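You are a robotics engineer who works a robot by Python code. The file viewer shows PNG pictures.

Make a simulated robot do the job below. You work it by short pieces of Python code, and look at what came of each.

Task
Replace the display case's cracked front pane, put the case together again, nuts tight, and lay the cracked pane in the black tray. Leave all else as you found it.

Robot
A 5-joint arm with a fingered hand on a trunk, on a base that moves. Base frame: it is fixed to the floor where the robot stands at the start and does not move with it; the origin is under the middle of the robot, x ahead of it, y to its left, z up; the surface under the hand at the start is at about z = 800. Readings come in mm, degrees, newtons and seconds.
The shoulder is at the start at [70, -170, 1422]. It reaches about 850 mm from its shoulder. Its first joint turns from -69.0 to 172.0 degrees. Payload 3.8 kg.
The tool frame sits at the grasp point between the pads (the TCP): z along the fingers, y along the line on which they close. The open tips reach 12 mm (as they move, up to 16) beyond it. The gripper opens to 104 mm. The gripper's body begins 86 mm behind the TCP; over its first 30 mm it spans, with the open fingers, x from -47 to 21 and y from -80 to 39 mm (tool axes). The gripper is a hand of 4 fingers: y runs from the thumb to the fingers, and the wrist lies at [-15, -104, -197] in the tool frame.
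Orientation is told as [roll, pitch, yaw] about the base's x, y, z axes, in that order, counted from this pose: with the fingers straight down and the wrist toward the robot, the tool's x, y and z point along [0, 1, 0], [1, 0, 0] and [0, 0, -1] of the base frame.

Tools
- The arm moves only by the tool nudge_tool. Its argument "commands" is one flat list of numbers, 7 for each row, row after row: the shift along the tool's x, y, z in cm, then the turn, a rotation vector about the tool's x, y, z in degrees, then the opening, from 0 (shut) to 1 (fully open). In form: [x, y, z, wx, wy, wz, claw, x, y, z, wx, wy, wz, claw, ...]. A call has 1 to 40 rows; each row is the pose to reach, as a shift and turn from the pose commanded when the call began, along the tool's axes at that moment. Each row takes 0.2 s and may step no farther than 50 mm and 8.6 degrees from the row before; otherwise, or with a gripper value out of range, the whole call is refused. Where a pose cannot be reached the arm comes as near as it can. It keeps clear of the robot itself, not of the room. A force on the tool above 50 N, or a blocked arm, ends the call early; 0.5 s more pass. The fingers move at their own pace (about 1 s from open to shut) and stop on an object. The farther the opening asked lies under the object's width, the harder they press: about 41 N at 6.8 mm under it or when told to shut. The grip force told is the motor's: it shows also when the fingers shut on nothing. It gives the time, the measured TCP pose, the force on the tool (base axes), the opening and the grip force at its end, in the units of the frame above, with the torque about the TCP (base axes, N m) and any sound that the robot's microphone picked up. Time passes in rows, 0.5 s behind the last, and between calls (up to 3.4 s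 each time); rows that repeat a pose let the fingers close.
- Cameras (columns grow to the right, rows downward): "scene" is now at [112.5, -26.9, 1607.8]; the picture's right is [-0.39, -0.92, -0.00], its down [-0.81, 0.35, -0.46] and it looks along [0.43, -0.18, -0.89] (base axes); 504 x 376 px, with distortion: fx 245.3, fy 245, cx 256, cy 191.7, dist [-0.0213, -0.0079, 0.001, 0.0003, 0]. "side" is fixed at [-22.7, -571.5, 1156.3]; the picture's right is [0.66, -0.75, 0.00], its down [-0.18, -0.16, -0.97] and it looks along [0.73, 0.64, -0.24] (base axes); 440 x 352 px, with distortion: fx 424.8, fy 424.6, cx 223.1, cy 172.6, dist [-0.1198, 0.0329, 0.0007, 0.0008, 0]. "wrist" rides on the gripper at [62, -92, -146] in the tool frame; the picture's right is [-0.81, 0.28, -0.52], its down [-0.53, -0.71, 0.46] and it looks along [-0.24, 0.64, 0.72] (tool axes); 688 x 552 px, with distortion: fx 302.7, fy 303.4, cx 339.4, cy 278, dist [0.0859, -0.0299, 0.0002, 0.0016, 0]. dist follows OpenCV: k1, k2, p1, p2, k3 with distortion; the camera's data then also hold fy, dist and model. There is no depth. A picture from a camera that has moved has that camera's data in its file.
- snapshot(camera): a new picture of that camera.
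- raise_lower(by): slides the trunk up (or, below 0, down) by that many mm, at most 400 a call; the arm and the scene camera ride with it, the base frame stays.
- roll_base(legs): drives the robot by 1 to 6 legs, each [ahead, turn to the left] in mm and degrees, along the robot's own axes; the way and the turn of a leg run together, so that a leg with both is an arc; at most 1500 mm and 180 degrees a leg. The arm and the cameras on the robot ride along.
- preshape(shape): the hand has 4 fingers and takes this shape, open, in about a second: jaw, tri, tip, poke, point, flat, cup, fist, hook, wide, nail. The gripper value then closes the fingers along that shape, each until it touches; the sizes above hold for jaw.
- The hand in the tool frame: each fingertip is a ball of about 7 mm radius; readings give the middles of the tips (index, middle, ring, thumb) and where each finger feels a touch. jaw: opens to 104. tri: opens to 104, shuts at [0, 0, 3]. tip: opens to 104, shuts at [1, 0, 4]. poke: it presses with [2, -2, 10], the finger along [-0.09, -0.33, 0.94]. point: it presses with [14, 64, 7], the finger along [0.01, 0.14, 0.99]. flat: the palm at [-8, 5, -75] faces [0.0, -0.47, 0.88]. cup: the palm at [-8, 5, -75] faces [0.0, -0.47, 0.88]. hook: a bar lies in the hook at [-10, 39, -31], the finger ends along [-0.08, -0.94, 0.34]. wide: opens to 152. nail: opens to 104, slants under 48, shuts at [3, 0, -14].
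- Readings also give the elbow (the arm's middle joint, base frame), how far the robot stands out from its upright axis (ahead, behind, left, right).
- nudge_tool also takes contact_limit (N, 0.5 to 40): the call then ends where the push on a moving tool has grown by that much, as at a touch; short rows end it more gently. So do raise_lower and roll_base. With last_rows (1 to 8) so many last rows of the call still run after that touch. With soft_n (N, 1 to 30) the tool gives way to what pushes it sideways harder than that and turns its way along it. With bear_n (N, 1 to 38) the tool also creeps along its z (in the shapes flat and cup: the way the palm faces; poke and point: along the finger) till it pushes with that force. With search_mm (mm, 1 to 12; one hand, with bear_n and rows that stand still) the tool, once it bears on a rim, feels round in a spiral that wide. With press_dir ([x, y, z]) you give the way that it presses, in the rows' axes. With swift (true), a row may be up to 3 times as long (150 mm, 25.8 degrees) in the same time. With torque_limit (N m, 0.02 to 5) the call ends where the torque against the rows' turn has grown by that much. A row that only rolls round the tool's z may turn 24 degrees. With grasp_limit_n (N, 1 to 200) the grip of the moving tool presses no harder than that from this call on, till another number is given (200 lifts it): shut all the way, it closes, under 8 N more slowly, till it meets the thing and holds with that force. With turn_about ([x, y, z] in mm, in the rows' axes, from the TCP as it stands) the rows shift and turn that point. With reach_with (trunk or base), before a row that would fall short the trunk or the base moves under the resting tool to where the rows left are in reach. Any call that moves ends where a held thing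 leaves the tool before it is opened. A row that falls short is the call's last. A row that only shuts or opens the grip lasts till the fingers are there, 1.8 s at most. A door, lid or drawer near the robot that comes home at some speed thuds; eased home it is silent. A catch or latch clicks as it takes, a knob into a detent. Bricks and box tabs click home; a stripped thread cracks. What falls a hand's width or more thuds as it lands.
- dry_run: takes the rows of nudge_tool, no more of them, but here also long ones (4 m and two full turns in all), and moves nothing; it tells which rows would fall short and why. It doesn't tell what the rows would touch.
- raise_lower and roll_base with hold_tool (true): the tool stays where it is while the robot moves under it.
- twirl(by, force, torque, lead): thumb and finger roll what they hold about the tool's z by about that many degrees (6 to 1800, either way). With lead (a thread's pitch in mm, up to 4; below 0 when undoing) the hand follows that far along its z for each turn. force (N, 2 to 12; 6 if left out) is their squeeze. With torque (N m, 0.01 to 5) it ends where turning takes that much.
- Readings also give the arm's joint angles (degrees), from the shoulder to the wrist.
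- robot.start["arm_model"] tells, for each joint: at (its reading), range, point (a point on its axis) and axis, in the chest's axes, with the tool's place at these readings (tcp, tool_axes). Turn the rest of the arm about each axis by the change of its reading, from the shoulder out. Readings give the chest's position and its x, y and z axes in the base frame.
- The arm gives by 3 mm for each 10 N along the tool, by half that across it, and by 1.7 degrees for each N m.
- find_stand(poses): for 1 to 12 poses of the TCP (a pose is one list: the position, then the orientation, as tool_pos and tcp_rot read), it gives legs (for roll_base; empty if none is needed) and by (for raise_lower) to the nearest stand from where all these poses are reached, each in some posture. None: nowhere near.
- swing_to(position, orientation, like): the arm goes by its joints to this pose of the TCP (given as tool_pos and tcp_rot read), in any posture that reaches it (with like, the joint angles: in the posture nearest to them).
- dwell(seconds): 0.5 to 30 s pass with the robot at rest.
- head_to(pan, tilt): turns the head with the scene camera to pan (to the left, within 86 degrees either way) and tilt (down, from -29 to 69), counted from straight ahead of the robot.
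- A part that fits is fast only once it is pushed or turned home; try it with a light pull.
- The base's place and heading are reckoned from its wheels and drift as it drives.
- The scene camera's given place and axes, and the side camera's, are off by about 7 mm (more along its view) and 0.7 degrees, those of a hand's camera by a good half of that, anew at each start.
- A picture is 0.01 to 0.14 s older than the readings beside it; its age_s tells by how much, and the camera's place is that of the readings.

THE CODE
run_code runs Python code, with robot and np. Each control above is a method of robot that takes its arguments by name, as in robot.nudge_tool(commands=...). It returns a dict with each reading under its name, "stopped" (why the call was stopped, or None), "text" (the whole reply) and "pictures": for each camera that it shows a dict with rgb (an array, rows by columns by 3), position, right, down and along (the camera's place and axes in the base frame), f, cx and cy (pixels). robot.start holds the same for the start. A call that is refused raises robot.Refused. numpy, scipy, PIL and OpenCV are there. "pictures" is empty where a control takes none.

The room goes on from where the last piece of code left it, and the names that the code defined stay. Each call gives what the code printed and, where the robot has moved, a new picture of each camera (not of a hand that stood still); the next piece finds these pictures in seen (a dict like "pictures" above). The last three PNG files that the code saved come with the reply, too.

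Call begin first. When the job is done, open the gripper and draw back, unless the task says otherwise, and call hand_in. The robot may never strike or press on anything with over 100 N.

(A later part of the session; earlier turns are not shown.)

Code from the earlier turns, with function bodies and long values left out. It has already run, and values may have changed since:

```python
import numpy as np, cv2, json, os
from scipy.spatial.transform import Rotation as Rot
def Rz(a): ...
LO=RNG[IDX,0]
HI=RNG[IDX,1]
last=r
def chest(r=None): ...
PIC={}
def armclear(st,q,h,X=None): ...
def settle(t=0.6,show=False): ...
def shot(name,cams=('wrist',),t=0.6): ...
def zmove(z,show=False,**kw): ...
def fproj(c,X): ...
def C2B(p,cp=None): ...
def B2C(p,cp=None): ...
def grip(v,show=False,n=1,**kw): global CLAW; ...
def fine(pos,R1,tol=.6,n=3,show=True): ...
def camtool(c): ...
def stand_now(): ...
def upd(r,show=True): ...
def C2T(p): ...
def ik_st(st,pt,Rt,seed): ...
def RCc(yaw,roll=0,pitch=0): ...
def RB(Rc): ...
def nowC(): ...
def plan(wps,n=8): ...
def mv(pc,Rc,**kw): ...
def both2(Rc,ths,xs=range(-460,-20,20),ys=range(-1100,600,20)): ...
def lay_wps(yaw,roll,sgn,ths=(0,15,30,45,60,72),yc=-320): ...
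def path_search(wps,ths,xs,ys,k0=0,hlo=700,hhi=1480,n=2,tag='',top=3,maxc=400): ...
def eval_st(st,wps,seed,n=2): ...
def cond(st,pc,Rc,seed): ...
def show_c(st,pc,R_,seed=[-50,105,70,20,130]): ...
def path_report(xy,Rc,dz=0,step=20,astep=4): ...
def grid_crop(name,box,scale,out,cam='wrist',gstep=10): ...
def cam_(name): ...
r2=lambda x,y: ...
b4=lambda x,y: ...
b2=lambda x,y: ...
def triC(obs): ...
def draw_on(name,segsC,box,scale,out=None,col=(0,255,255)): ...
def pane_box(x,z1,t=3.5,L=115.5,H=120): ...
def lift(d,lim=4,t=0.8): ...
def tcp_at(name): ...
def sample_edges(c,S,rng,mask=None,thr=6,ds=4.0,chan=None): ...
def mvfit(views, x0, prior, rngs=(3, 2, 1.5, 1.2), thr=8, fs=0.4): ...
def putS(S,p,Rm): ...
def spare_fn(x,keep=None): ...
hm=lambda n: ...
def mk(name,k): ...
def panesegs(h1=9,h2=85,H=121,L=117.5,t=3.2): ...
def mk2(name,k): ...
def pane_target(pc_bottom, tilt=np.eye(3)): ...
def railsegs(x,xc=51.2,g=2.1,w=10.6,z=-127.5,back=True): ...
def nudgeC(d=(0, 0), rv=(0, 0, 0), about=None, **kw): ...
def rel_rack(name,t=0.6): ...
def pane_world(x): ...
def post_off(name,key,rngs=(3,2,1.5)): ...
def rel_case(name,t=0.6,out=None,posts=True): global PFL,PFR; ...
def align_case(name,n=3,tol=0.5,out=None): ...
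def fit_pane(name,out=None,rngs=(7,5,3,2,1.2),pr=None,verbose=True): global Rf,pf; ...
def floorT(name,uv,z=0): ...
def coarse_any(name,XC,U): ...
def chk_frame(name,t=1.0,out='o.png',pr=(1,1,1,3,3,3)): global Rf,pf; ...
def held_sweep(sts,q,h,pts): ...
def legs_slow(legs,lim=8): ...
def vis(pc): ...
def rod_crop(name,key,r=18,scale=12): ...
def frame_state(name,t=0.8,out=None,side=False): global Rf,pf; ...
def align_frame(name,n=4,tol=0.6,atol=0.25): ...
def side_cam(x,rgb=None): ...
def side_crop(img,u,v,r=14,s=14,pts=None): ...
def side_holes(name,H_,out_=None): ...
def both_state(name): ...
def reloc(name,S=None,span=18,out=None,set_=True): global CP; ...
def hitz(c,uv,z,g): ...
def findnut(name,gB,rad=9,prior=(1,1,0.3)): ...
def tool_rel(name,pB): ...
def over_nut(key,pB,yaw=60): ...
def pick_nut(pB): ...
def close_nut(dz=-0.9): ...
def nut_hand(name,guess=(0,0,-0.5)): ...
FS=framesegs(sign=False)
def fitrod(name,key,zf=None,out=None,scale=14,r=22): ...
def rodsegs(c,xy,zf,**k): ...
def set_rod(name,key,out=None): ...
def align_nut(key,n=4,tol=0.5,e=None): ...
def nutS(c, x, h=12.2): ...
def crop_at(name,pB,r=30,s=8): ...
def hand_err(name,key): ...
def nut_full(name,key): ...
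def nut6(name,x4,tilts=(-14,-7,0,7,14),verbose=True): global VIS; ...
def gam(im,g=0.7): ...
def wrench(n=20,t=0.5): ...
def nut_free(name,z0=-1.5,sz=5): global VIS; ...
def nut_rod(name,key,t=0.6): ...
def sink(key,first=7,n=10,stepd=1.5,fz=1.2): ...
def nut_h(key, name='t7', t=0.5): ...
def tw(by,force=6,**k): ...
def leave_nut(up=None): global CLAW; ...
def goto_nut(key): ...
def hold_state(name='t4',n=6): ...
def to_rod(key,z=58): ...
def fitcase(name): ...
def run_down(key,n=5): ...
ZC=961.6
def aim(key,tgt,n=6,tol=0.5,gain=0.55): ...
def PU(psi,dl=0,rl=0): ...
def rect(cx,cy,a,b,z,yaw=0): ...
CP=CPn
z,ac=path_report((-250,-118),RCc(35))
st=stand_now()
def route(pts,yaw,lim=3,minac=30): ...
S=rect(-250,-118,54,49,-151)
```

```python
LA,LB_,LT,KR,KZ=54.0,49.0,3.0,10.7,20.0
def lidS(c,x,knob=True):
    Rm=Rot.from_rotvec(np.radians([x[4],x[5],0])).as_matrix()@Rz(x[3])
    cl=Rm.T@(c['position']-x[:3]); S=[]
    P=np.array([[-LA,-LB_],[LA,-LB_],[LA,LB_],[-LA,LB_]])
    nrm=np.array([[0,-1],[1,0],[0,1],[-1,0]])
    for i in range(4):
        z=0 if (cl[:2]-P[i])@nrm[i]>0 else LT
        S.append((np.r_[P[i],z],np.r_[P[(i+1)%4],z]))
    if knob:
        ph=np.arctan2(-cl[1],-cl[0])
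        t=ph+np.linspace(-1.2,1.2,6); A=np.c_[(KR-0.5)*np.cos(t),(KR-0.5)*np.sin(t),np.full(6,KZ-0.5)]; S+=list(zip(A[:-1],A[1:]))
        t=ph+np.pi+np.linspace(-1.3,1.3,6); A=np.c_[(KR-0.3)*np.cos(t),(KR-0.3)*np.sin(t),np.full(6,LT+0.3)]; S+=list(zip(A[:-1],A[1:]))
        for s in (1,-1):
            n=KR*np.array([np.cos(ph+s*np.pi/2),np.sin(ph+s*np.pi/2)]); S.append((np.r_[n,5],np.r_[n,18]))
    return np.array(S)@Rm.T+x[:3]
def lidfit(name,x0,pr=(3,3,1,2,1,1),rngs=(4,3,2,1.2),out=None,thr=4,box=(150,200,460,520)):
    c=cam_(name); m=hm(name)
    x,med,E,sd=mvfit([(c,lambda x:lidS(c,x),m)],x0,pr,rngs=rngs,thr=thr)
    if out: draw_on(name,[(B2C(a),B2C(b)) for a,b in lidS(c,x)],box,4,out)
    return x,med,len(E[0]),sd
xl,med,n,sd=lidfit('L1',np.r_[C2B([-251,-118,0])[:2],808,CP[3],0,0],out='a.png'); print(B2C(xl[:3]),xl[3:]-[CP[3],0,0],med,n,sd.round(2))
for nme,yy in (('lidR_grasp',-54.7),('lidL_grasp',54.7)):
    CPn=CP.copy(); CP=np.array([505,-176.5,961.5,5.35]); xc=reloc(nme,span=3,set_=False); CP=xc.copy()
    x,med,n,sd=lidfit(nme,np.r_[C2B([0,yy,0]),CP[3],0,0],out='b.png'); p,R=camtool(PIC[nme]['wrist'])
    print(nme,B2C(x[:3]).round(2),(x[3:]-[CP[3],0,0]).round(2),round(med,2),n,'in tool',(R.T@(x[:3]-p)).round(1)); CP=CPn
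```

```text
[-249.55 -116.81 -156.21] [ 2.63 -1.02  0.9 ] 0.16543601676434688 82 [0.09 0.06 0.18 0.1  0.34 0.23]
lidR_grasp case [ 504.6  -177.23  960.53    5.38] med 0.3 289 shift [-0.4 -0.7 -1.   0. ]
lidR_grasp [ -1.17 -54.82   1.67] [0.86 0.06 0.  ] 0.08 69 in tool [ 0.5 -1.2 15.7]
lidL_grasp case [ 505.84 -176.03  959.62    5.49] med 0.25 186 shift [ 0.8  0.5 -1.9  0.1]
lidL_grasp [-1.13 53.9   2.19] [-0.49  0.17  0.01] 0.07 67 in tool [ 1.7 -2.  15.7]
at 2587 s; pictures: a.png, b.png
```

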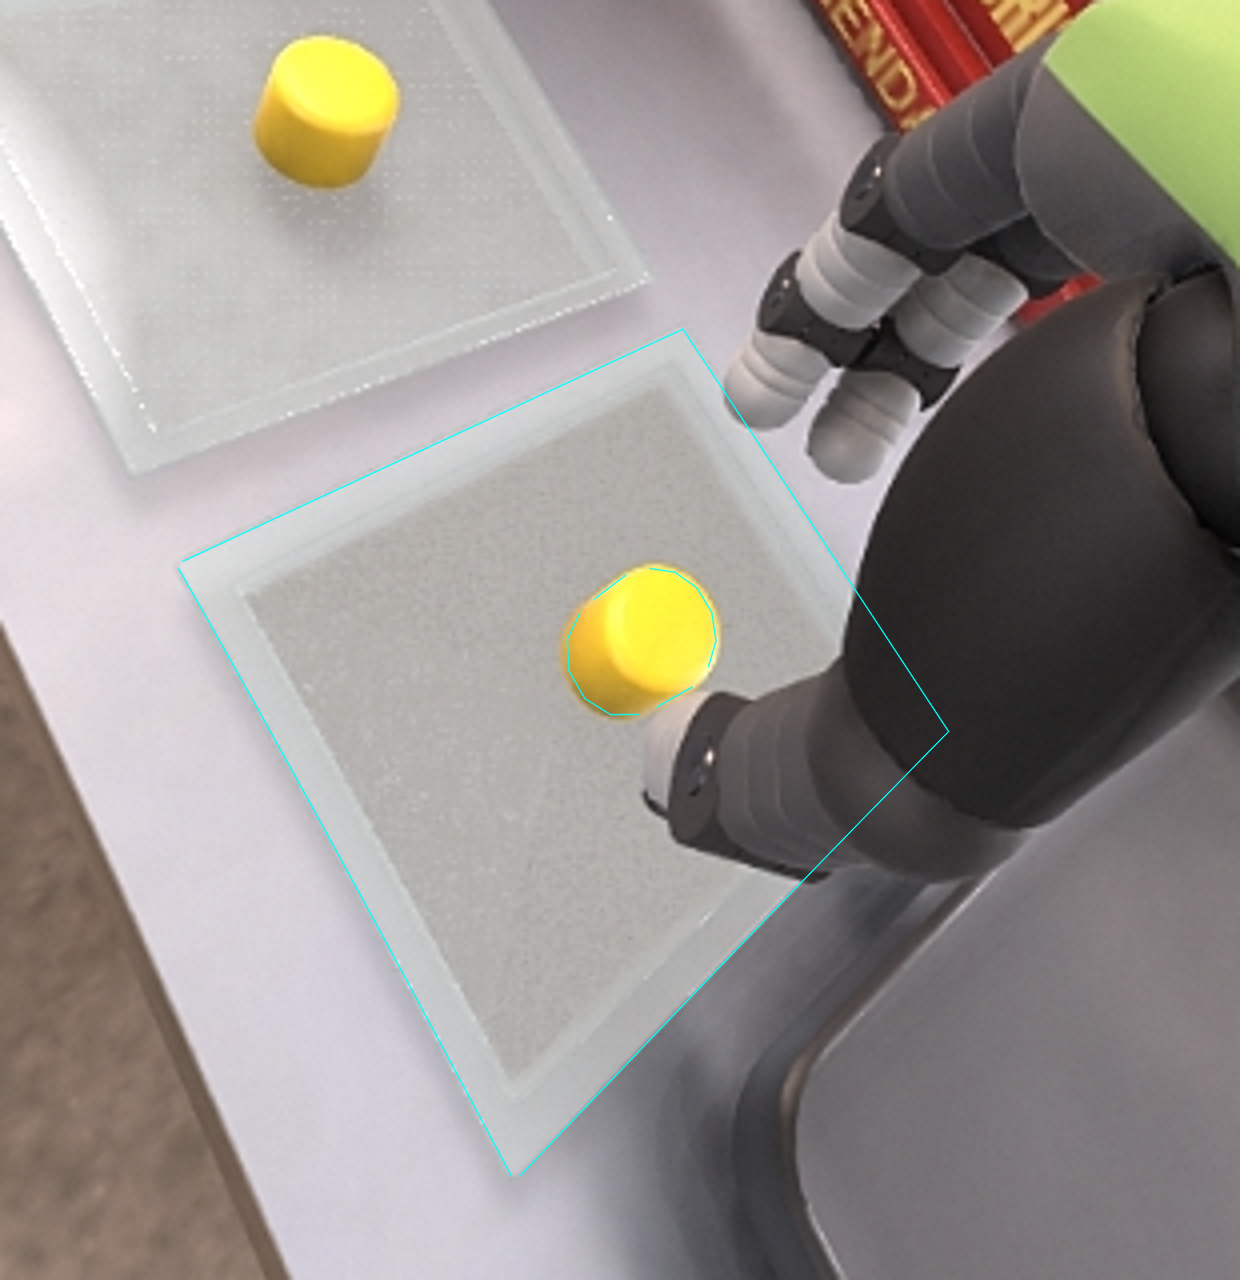

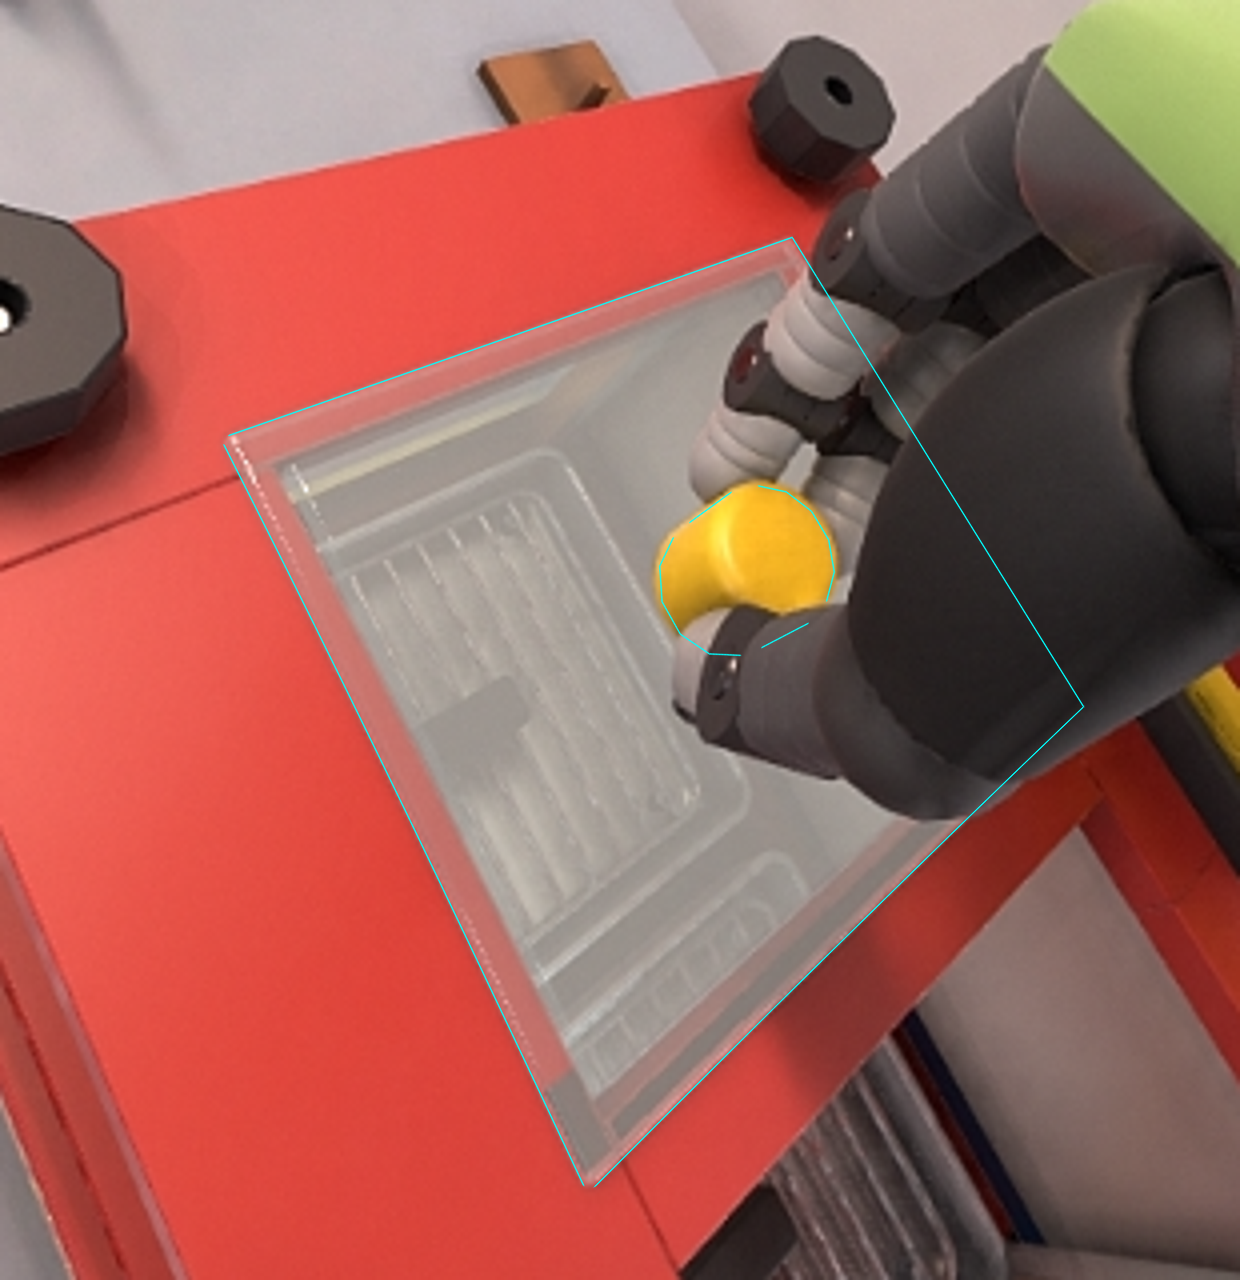

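```python
LA,LB_,KR=54.6,49.5,11.0
for nme,yy in (('lidR_grasp',-54.7),('lidL_grasp',54.7)):
    CPn=CP.copy(); CP=np.array([505,-176.5,961.5,5.35]); xc=reloc(nme,span=3,set_=False); CP=xc.copy()
    x,med,n,sd=lidfit(nme,np.r_[C2B([0,yy,0]),CP[3],0,0]); p,R=camtool(PIC[nme]['wrist'])
    print(nme,B2C(x[:3]).round(2),(x[3:]-[CP[3],0,0]).round(2),round(med,2),n,'in tool',(R.T@(x[:3]-p)).round(1)); CP=CPn
def take_lid(xl):
    shot('L1'); xl,med,n,sd=lidfit('L1',np.r_[xl[:2],806.5,xl[3],0,0],pr=(3,3,0.3,2,0.5,0.5))
    yw=35+xl[3]-CP[3]; print('lid',B2C(xl[:3]).round(1),'yaw',round(yw-35,1))
    Rg=RB(RCc(yw)); fine(np.r_[(xl[:3]-Rg@[0.3,-0.6,0])[:2],848],Rg,tol=0.7)
    for i in range(2):
        shot('L2'); xl,med,n,sd=lidfit('L2',np.r_[xl[:2],806.5,xl[3],0,0],pr=(3,3,0.3,2,0.5,0.5)); p,R=camtool(PIC['L2']['wrist'])
        rel=R.T@(xl[:3]-p); print('rel',rel.round(1),round(med,2),n)
        e=(R@np.r_[rel[:2]-[0.3,-0.6],0])@Rz(CP[3])
        if np.linalg.norm(e[:2])<1.0: break
        nudgeC(e[:2]*0.7)
    zmove(823.8,contact_limit=3); settle(.6)
    shot('L3'); xl,med,n,sd=lidfit('L3',np.r_[xl[:2],806.5,xl[3],0,0],pr=(3,3,1,2,0.5,0.5),out='a.png'); p,R=camtool(PIC['L3']['wrist'])
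    print('rel',(R.T@(xl[:3]-p)).round(1),'F',last['mean force'])
    return xl
xl=take_lid(xl)
```

```text
lidR_grasp case [ 504.6  -177.23  960.53    5.38] med 0.3 289 shift [-0.4 -0.7 -1.   0. ]
lidR_grasp [ -0.03 -54.82   0.06] [0.85 0.04 0.02] 0.08 69 in tool [-0.2 -0.3 17.3]
lidL_grasp case [ 505.84 -176.03  959.62    5.49] med 0.25 186 shift [ 0.8  0.5 -1.9  0.1]
lidL_grasp [-0.01 53.9   0.57] [-0.48  0.21  0.05] 0.06 70 in tool [ 1.1 -1.  17.3]
lid [-248.4 -116.8 -158.1] yaw 2.8
C [-247.12 -116.87 -114.78] err [ 0.66 -0.12 -0.68] rot err [-0.   -0.28 -0.1 ]
rel [ 0.6 -0.5 42.5] 0.15 76
rel [ 0.2 -0.1 19.2] F [0.05, -0.05, 0.35]
at 2597 s; pictures: scene, wrist, side, a.png
```

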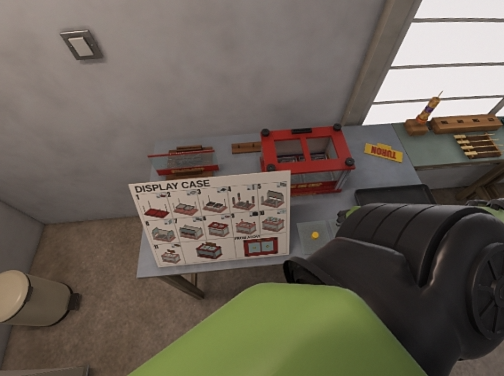

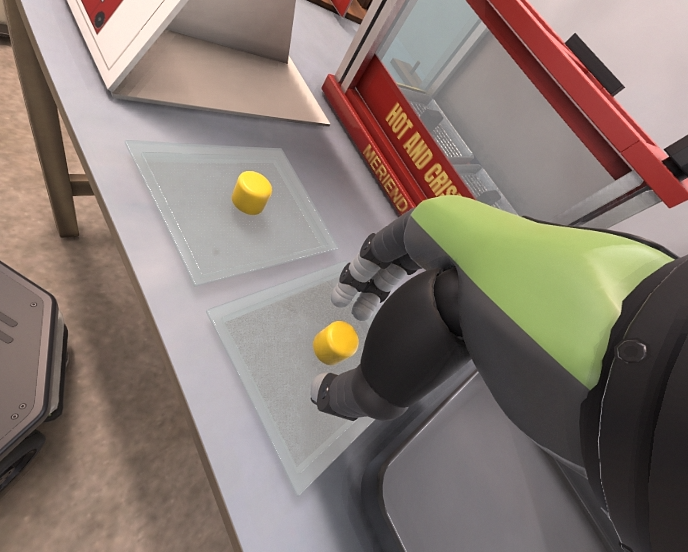

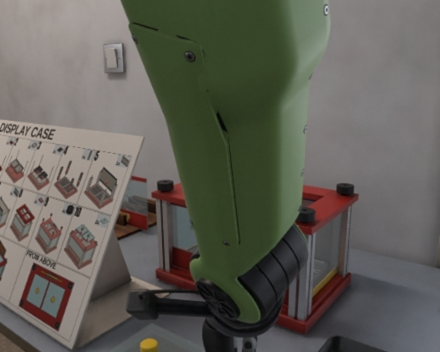

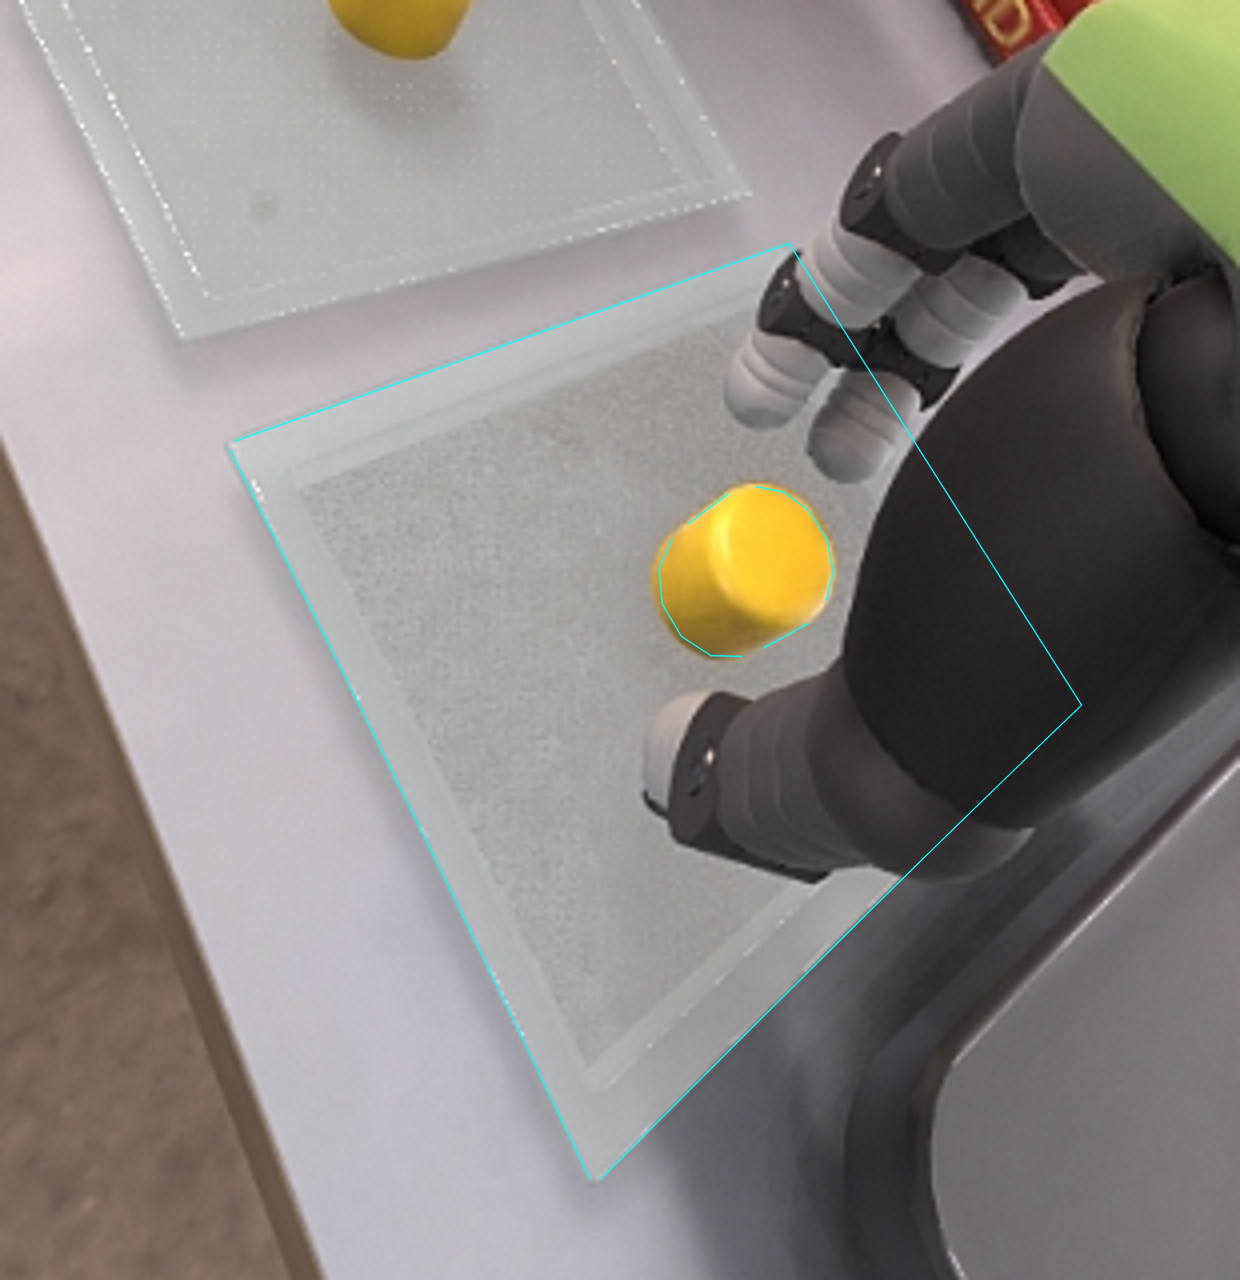

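```python
def lid_in_hand(name,x_prev_tool=None,out=None):
    global LTOOL
    shot(name); p,R=camtool(PIC[name]['wrist'])
    pl,Rl=LTOOL; Rw=R@Rl; yw=np.degrees(np.arctan2(Rw[1,0],Rw[0,0])); tv=Rot.from_matrix(Rw@Rz(-yw)).as_rotvec(degrees=True)
    x,med,n,sd=lidfit(name,np.r_[p+R@pl,yw,tv[:2]],pr=(2,2,1,3,3,3),out=out,rngs=(3,2,1.5,1.2))
    Rw=Rot.from_rotvec(np.radians([x[4],x[5],0])).as_matrix()@Rz(x[3])
    LTOOL=(R.T@(x[:3]-p),R.T@Rw)
    print('lid in tool',LTOOL[0].round(1),'yaw vs case %.2f'%(x[3]-CP[3]),'tilt',x[4:].round(1),'med',round(med,2),n,'w',last['width'],'F',last['mean force'])
    return x
def close_lid(xl,dz=-2.5):
    global LTOOL
    upd(robot.raise_lower(by=dz,contact_limit=3),False); settle(.5)
    shot('L3'); p,R=camtool(PIC['L3']['wrist']); xl,med,n,sd=lidfit('L3',xl,pr=(3,3,1,2,0.5,0.5)); LTOOL=(R.T@(xl[:3]-p),R.T@Rz(xl[3])); print(LTOOL[0])
    grip(0.0,n=2,grasp_limit_n=12); settle(.6); print(last['width'],last['grasp_force'],last.get('touch'))
    lift(6); lift(20)
    return lid_in_hand('L4',out='a.png')
x=close_lid(xl)
```

```text
[ 0.54  0.1  17.22]
12.8 8.5 [[7.0, 8.9, 3.7], [-6.1, 7.1, 4.4], None, [1.6, -11.7, 2.6]]
  z [-246.7 -116.1 -135. ] F [0.01, -0.03, -0.98] M [0.0, -0.01, -0.02] 
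  z [-246.3 -117.3 -114.4] F [-0.06, -0.09, -0.95] M [0.05, -0.03, 0.0] 
lid in tool [ 0.1  0.2 17.1] yaw vs case 1.73 tilt [-1.4  0.5] med 0.09 68 w 12.6 F [0.1, -0.1, -1.05]
at 2607 s; pictures: scene, wrist, side, a.png
```

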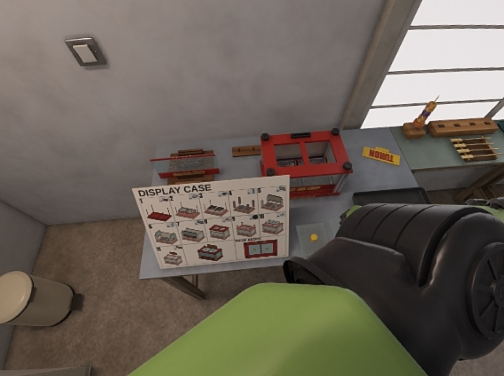

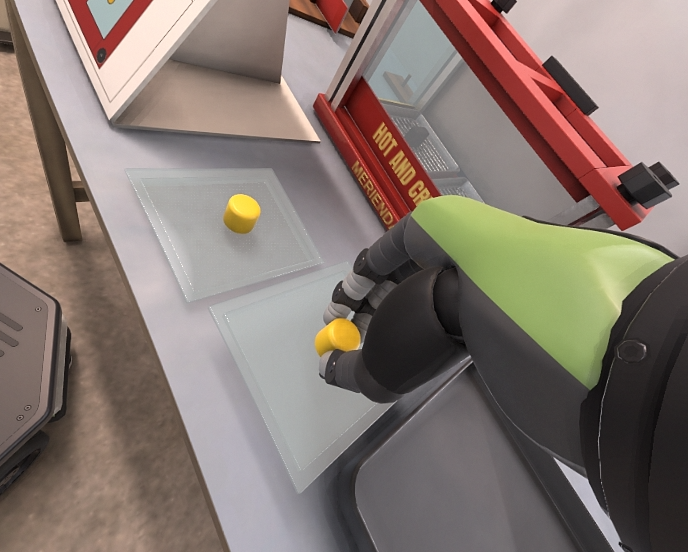

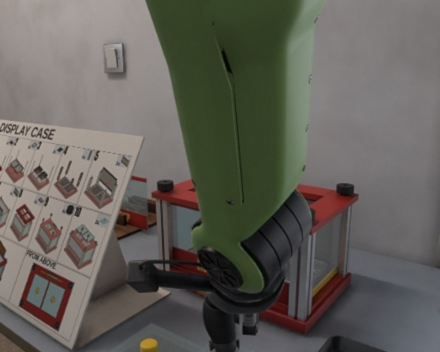

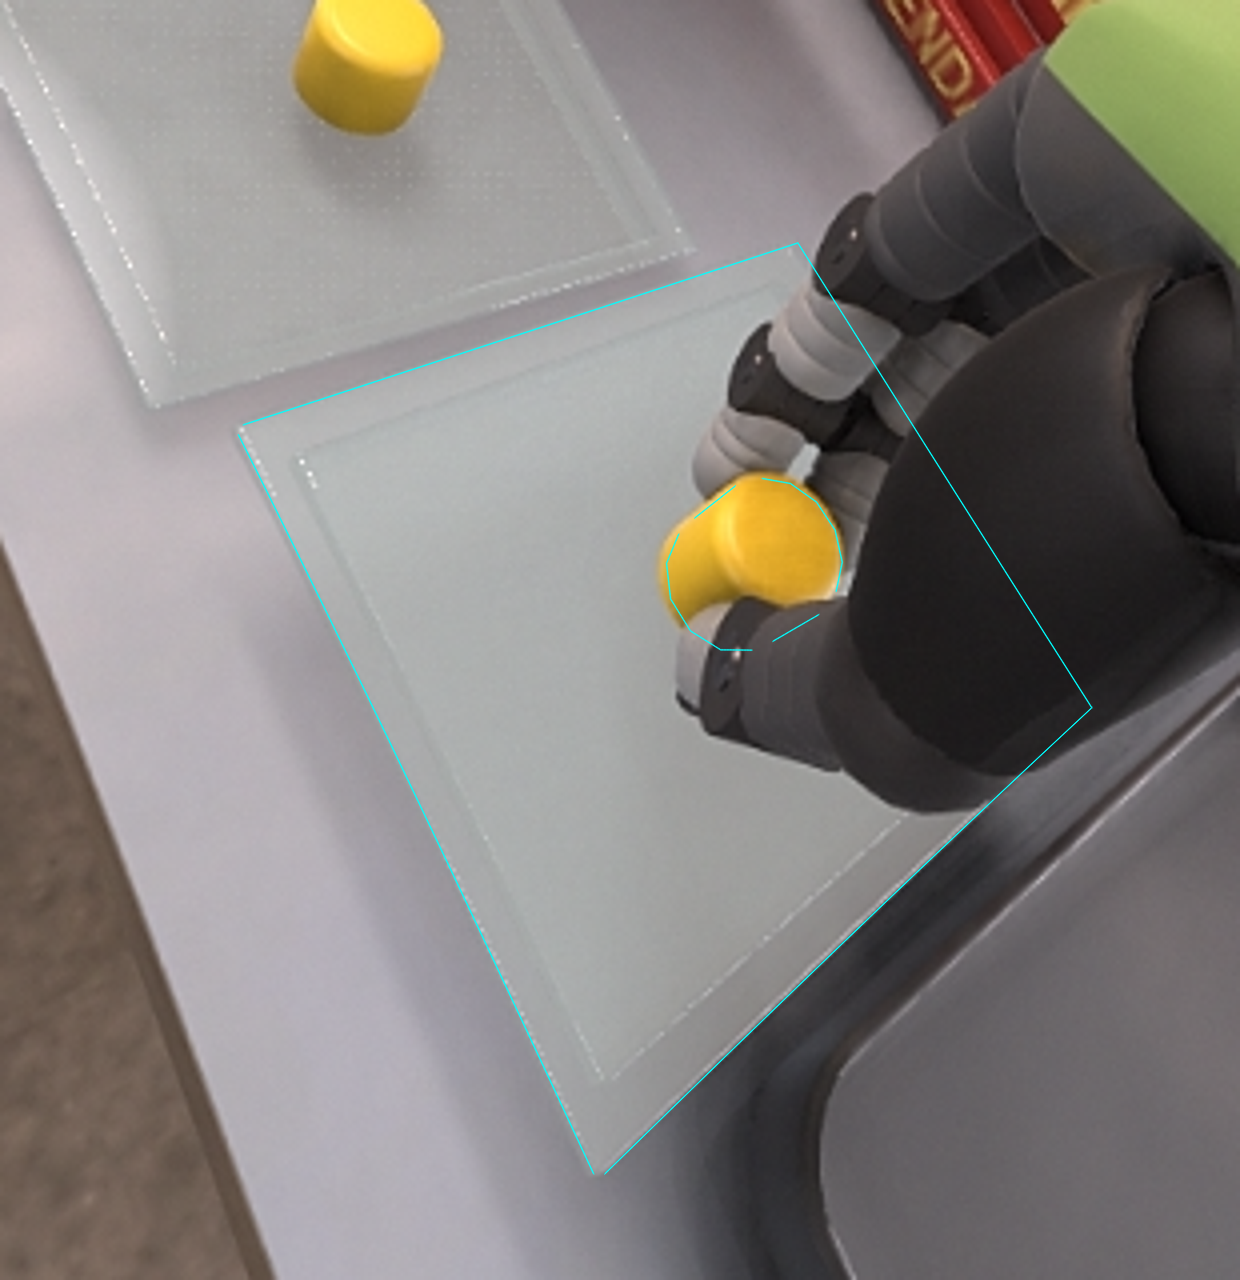

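```python
lift(1478-chest()[0][2])
route([(-205,-15),(-160,-5)],36)
x=lid_in_hand('L4')
print(nowC()[0])
```

```text
z [-248.  -117.2  -56.9] F [-0.01, -0.1, -1.07] M [0.01, -0.03, 0.04] 
path z -58.0 -58.0 4.0 4.0 sheet [423. 180.  72. 142.  87.] mg 10 q [-55.  66. 110. -16.  61.]
at [-206.9  -12.9    4.9] q [-55.  66. 111. -16.  61.] h 1476 F [0.0, 0.1, -1.2]
path z 4.0 4.0 35.0 35.0 sheet [419. 167.  56. 125.  77.] mg 11 q [-54.  77. 111. -17.  72.]
at [-160.4   -4.4   36.8] q [-54.  77. 111. -17.  72.] h 1478 F [-0.8, -0.6, -1.1]
lid in tool [ 1.2 -0.1 16.2] yaw vs case 0.45 tilt [-1.1  1.7] med 0.16 67 w 12.5 F [0.32, -0.04, -1.27]
[-160.52   -4.22   36.73]
at 2621 s; pictures: scene, wrist, side
```

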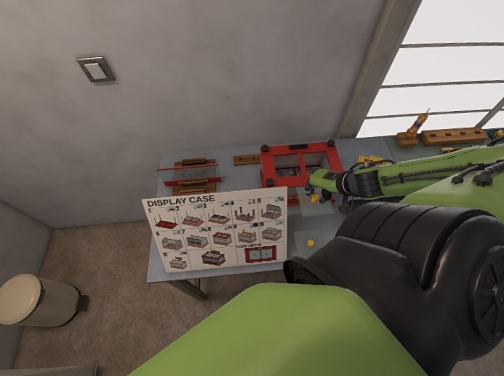

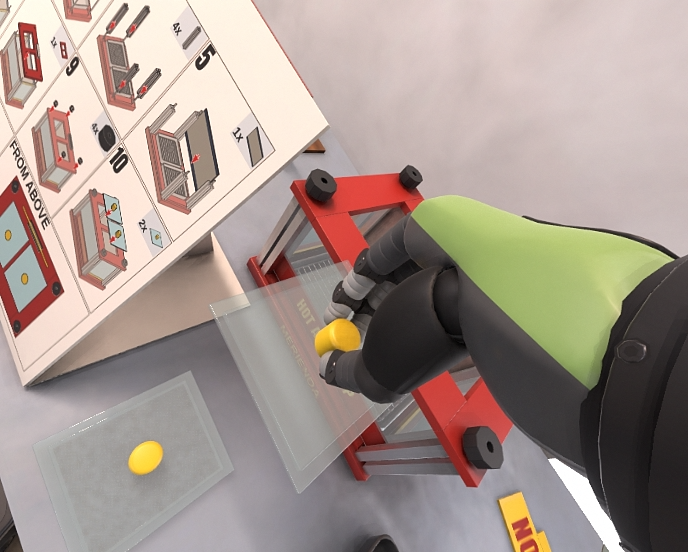

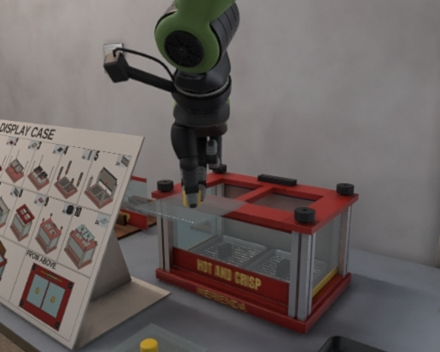

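```python
route([(-70,-15),(0,-54.7)],35.5)
zmove(CP[2]+36,contact_limit=2); settle(.5)
def fitcase2(name,xl):
    c=cam_(name); m=hm(name).copy()
    S=lidS(c,xl,knob=False); poly=fproj(c,S.reshape(-1,3)); cv2.fillPoly(m,[cv2.convexHull(np.round(poly).astype(np.int32))],1); m=cv2.dilate(m,np.ones((7,7),np.uint8))
    fn=lambda x: (FS@Rz(x[3]).T)+x[:3]
    x,med,E,sd=mvfit([(c,fn,m)],np.r_[CP[:2],ZC,CP[3]],(2,2,1.0,0.4),rngs=(3,2,1.5,1.2))
    return x,med,len(E[0])
def lid_case(yy,out=None):
    xl=lid_in_hand('L5',out=out); xc,med,n=fitcase2('L5',xl)
    e=(xl[:3]-xc[:3])@Rz(xc[3])-[0,yy,0]; ea=xl[3]-xc[3]
    print('   case',xc.round(1),round(med,2),n,'lid-seat',e.round(2),'yaw %.2f'%ea)
    return e,ea,xl
ZC=961.5
e,ea,xl=lid_case(-54.65,'a.png')
```

```text
path z 37.0 37.0 81.0 81.0 sheet [420. 169.  56. 124.  76.] mg 12 q [-53.  94. 101.  -8.  89.]
   >> out of reach, approached as far as the arm can : row 5 (row 5: the arm can't take that pose from this posture; short by 12.0 mm and 0.0 degrees)
at [-70.5 -14.5  79.6] q [-53.  94. 101.  -8.  89.] h 1477 F [0.1, 0.2, -1.1]
path z 80.0 80.0 115.0 115.0 sheet [420. 189. 101. 129. 104.] mg 13 q [-52. 101.  86.   8.  96.]
at [  0.1 -53.9 115.5] q [-52. 101.  86.   8.  96.] h 1477 F [-0.3, 0.6, -1.7]
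lid in tool [ 1.6 -1.  16. ] yaw vs case -0.04 tilt [-1.1  1.2] med 0.09 69 w 12.5 F [-0.29, -0.2, -1.05]
   case [ 495.4 -161.5  960.7    7. ] 0.22 230 lid-seat [-1.94  1.32 21.21] yaw 0.16
at 2638 s; pictures: scene, wrist, side, a.png
```

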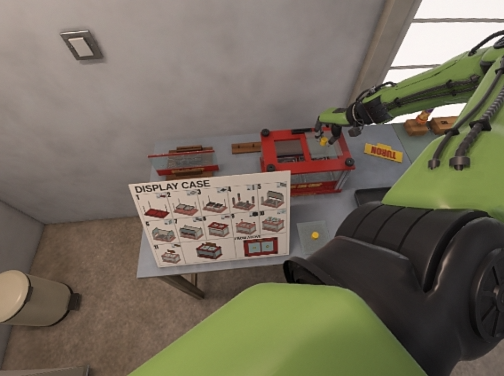

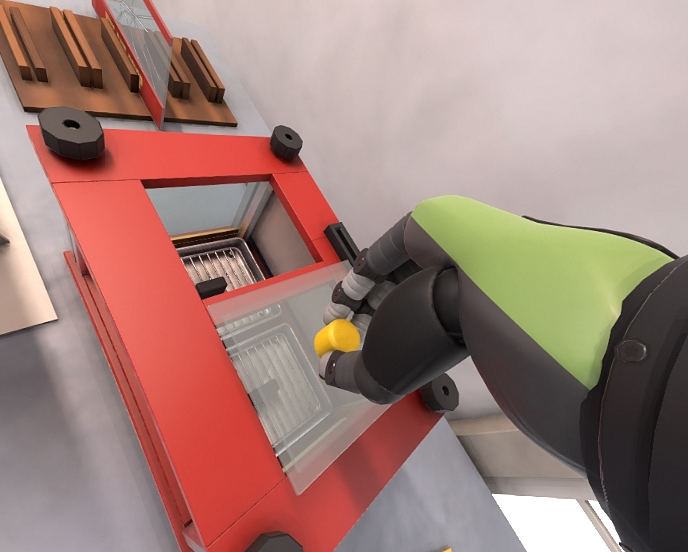

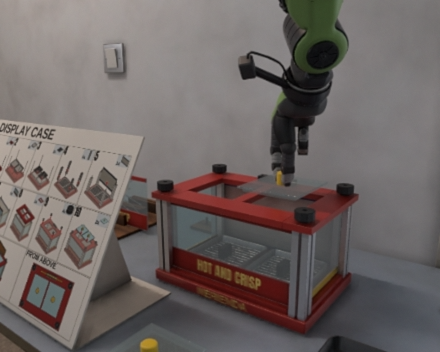

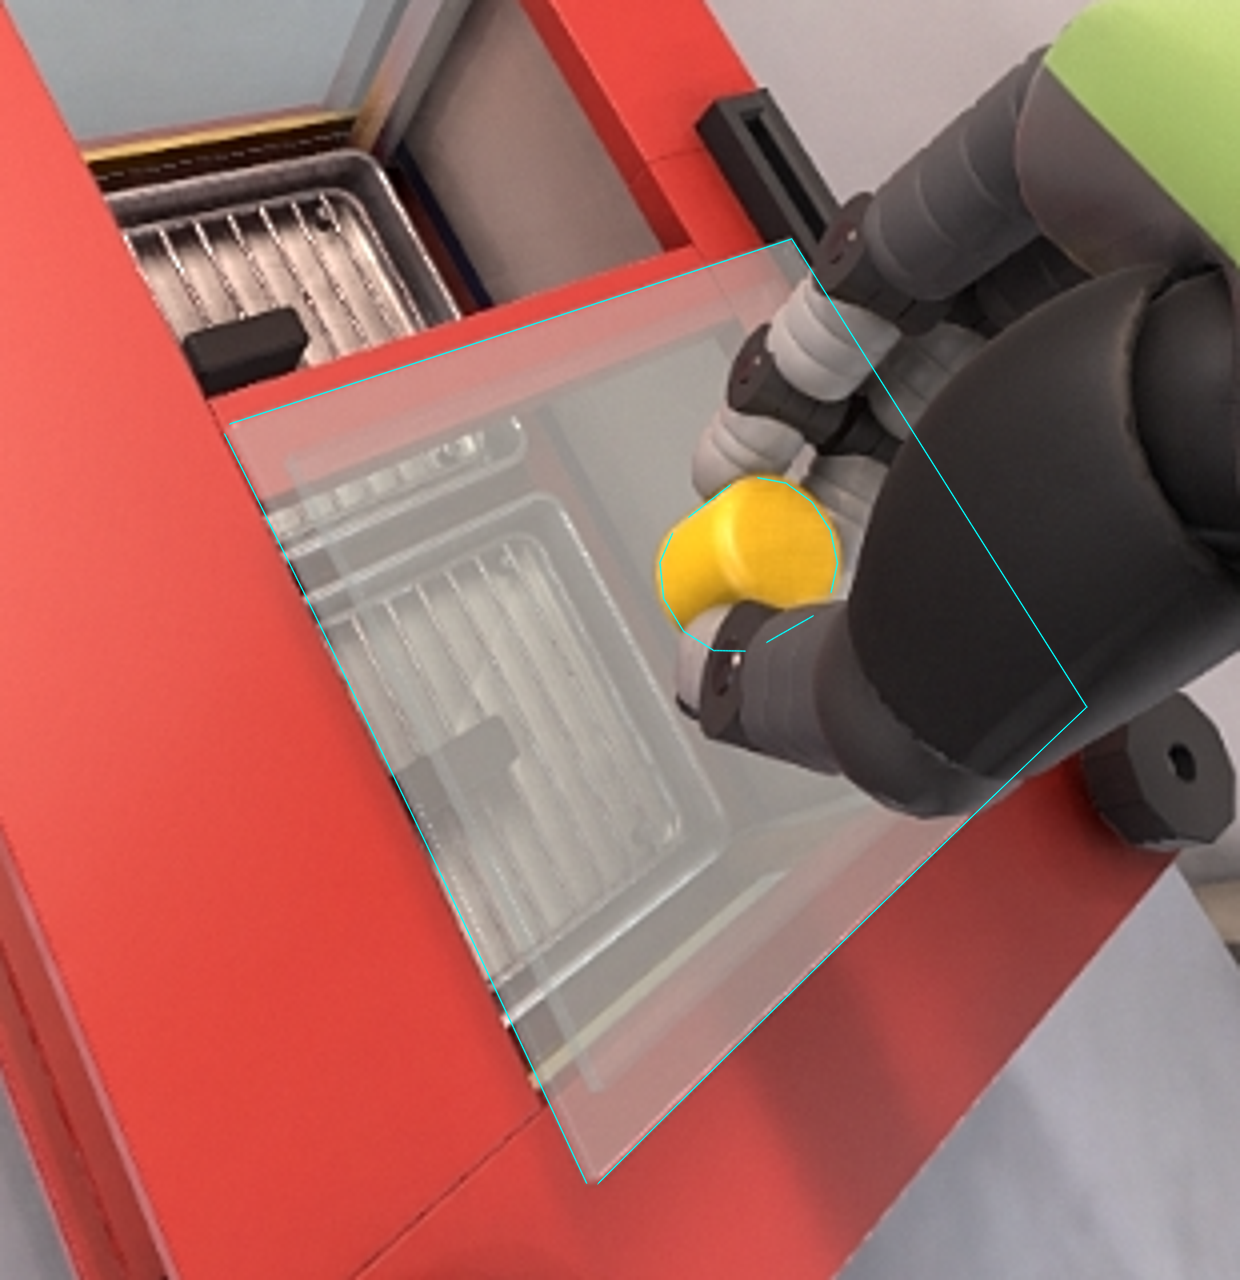

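```python
def seat_lid(yy,e):
    upd(robot.raise_lower(by=float(10.5-e[2]),contact_limit=2),False); settle(.5)
    for i in range(5):
        e,ea,xl=lid_case(yy)
        if np.linalg.norm(e[:2])<0.7 and abs(ea)<0.6: break
        nudgeC(-0.65*e[:2],rv=(0,0,-ea if abs(ea)>0.4 else 0))
    else: return e
    for i in range(8):
        upd(robot.raise_lower(by=-1.8),False); e,ea,xl=lid_case(yy,'a.png')
        if last['mean force'][2]>-0.2: break
    return e
e=seat_lid(-54.65,e)
```

```text
lid in tool [ 1.4 -0.9 16. ] yaw vs case 0.03 tilt [-0.5  1.4] med 0.08 70 w 12.5 F [-0.32, 0.09, -1.31]
   case [ 495.5 -161.8  961.     7.1] 0.23 235 lid-seat [-1.6   0.72 10.69] yaw 0.18
lid in tool [ 1.4 -0.9 16. ] yaw vs case -0.08 tilt [-0.6  1.3] med 0.08 70 w 12.5 F [0.2, 0.16, -1.34]
   case [ 495.9 -161.2  960.4    7. ] 0.27 227 lid-seat [-0.65  0.22 11.43] yaw 0.16
lid in tool [ 1.4 -0.9 16. ] yaw vs case -0.01 tilt [-0.6  1.4] med 0.08 71 w 12.5 F [-0.15, 0.22, -1.18]
   case [ 495.4 -161.7  961.2    7.1] 0.16 177 lid-seat [0.33 1.58 8.06] yaw 0.09
lid in tool [ 1.4 -0.9 16. ] yaw vs case -0.03 tilt [-0.7  1.4] med 0.07 70 w 12.5 F [0.18, -0.3, -0.92]
   case [ 495.6 -161.7  960.8    7. ] 0.3 234 lid-seat [-0.61  0.1   7.04] yaw 0.17
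lid in tool [ 1.4 -0.9 16. ] yaw vs case -0.09 tilt [-0.7  1.5] med 0.08 71 w 12.5 F [0.31, 0.01, -1.11]
   case [ 494.9 -160.6  961.8    7.1] 0.27 229 lid-seat [-0.43  0.41  5.34] yaw 0.08
lid in tool [ 1.4 -0.9 16. ] yaw vs case -0.11 tilt [-0.8  1.4] med 0.07 70 w 12.5 F [-0.25, -0.14, -1.02]
   case [ 495.4 -162.3  961.     7. ] 0.2 235 lid-seat [-0.3   0.8   3.23] yaw 0.14
lid in tool [ 1.9 -1.3 16.9] yaw vs case -0.07 tilt [-0.1  1.5] med 0.08 72 w 10.3 F [0.3, -0.06, 0.04]
   case [ 495.1 -161.2  960.2    7. ] 0.2 227 lid-seat [-0.69  0.53  1.16] yaw 0.13
at 2650 s; pictures: scene, wrist, side, a.png
```

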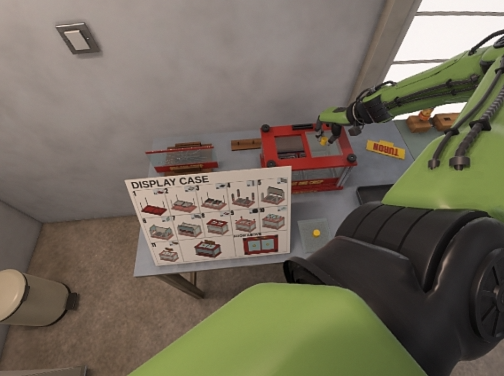

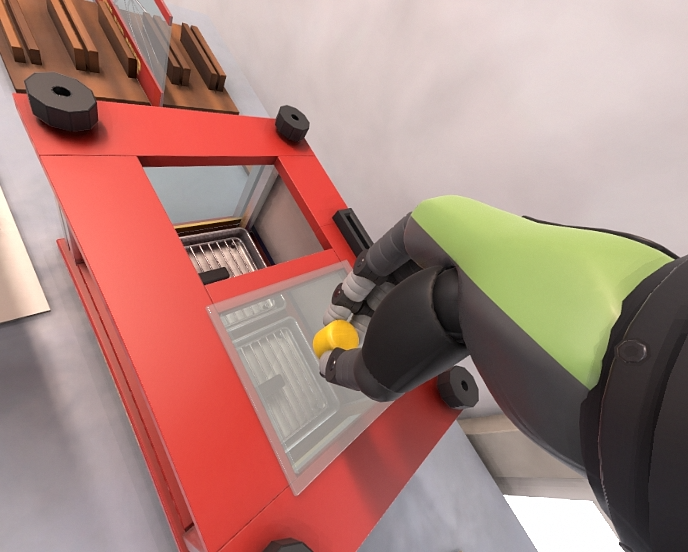

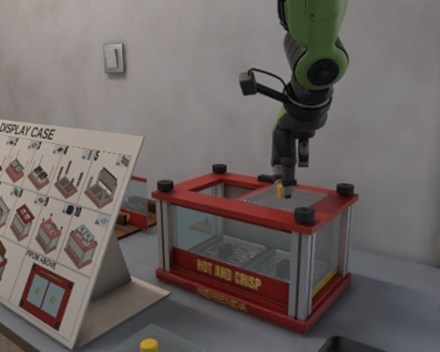

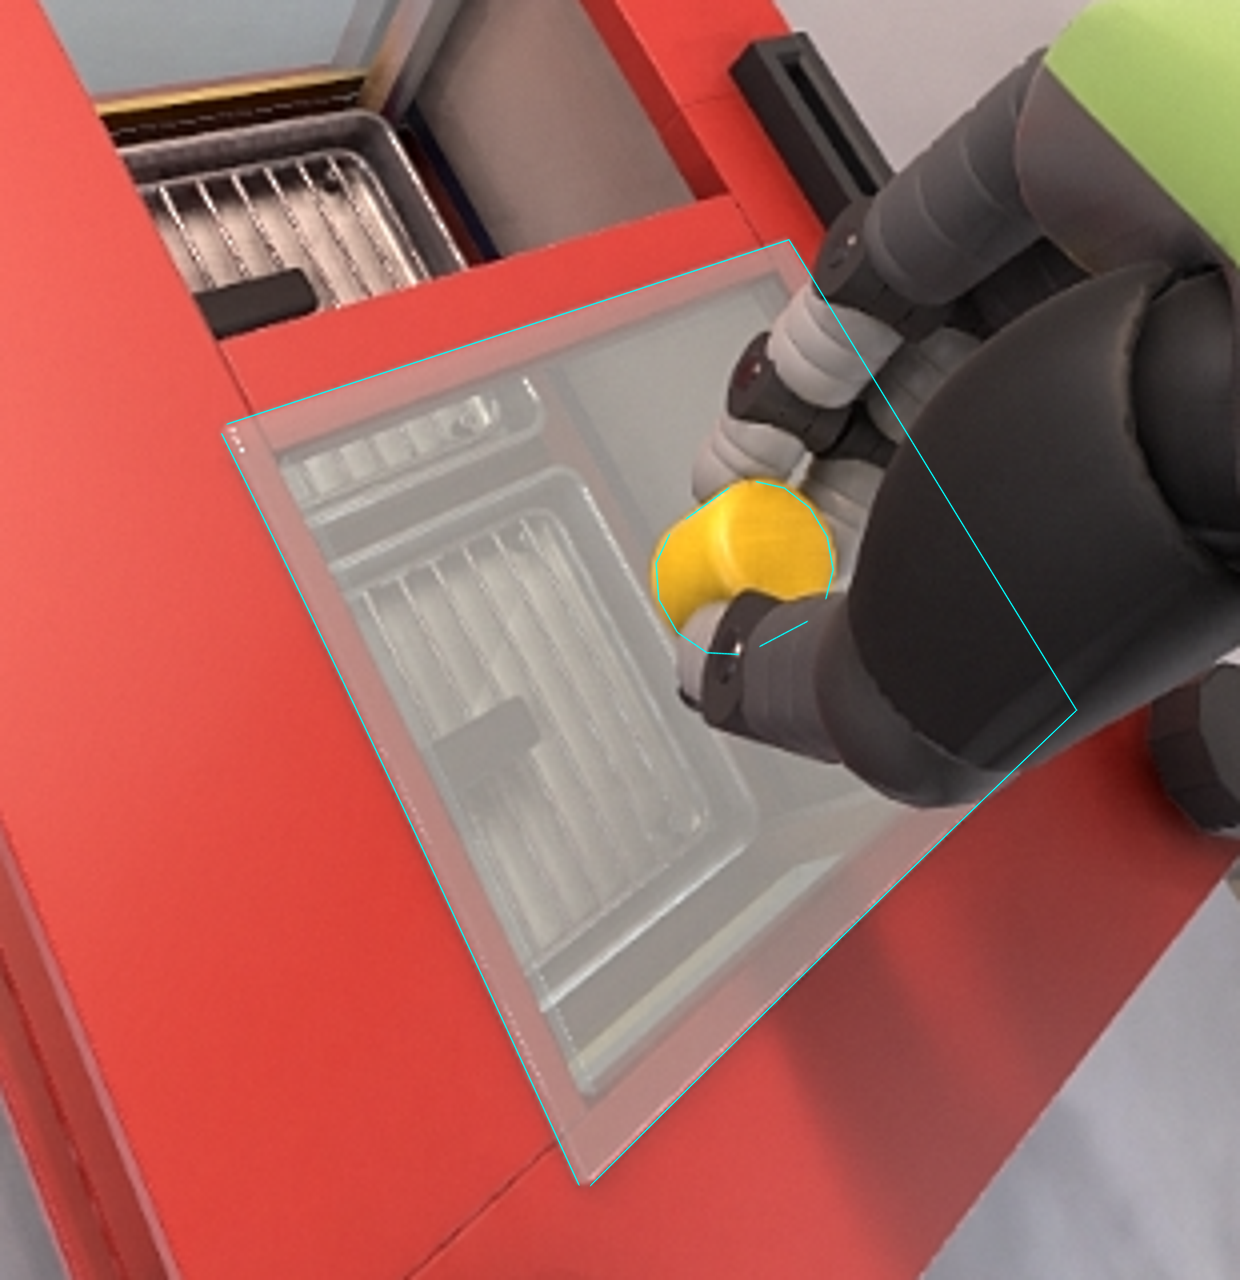

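```python
def release_lid(yy):
    upd(robot.raise_lower(by=-0.8),False); settle(.8); print(last['mean force'])
    grip(0.42); settle(.6); e,ea,xl=lid_case(yy)
    lift(25); shot('L6'); xl,med,n,sd=lidfit('L6',xl,pr=(2,2,1,2,2,2),out='a.png'); xc,m2,n2=fitcase2('L6',xl)
    print('final lid-seat',((xl[:3]-xc[:3])@Rz(xc[3])-[0,yy,0]).round(2),'yaw',round(xl[3]-xc[3],2),'tilt',xl[4:].round(2),round(med,2))
release_lid(-54.65)
```

```text
[0.05, 0.0, -0.33]
lid in tool [ 1.3 -1.3 17.1] yaw vs case 0.02 tilt [-0.1 -0.1] med 0.09 76 w 44.0 F [-0.21, 0.34, -0.09]
   case [ 496.2 -161.6  960.2    7. ] 0.26 229 lid-seat [-1.07  0.38 -0.04] yaw 0.28
  z [  1.3 -53.7  40.2] F [-0.17, -0.29, -0.09] M [0.0, -0.02, -0.02] 
final lid-seat [-1.12  0.45  0.26] yaw 0.22 tilt [-0.06 -0.41] 0.06
at 2657 s; pictures: scene, wrist, side, a.png
```

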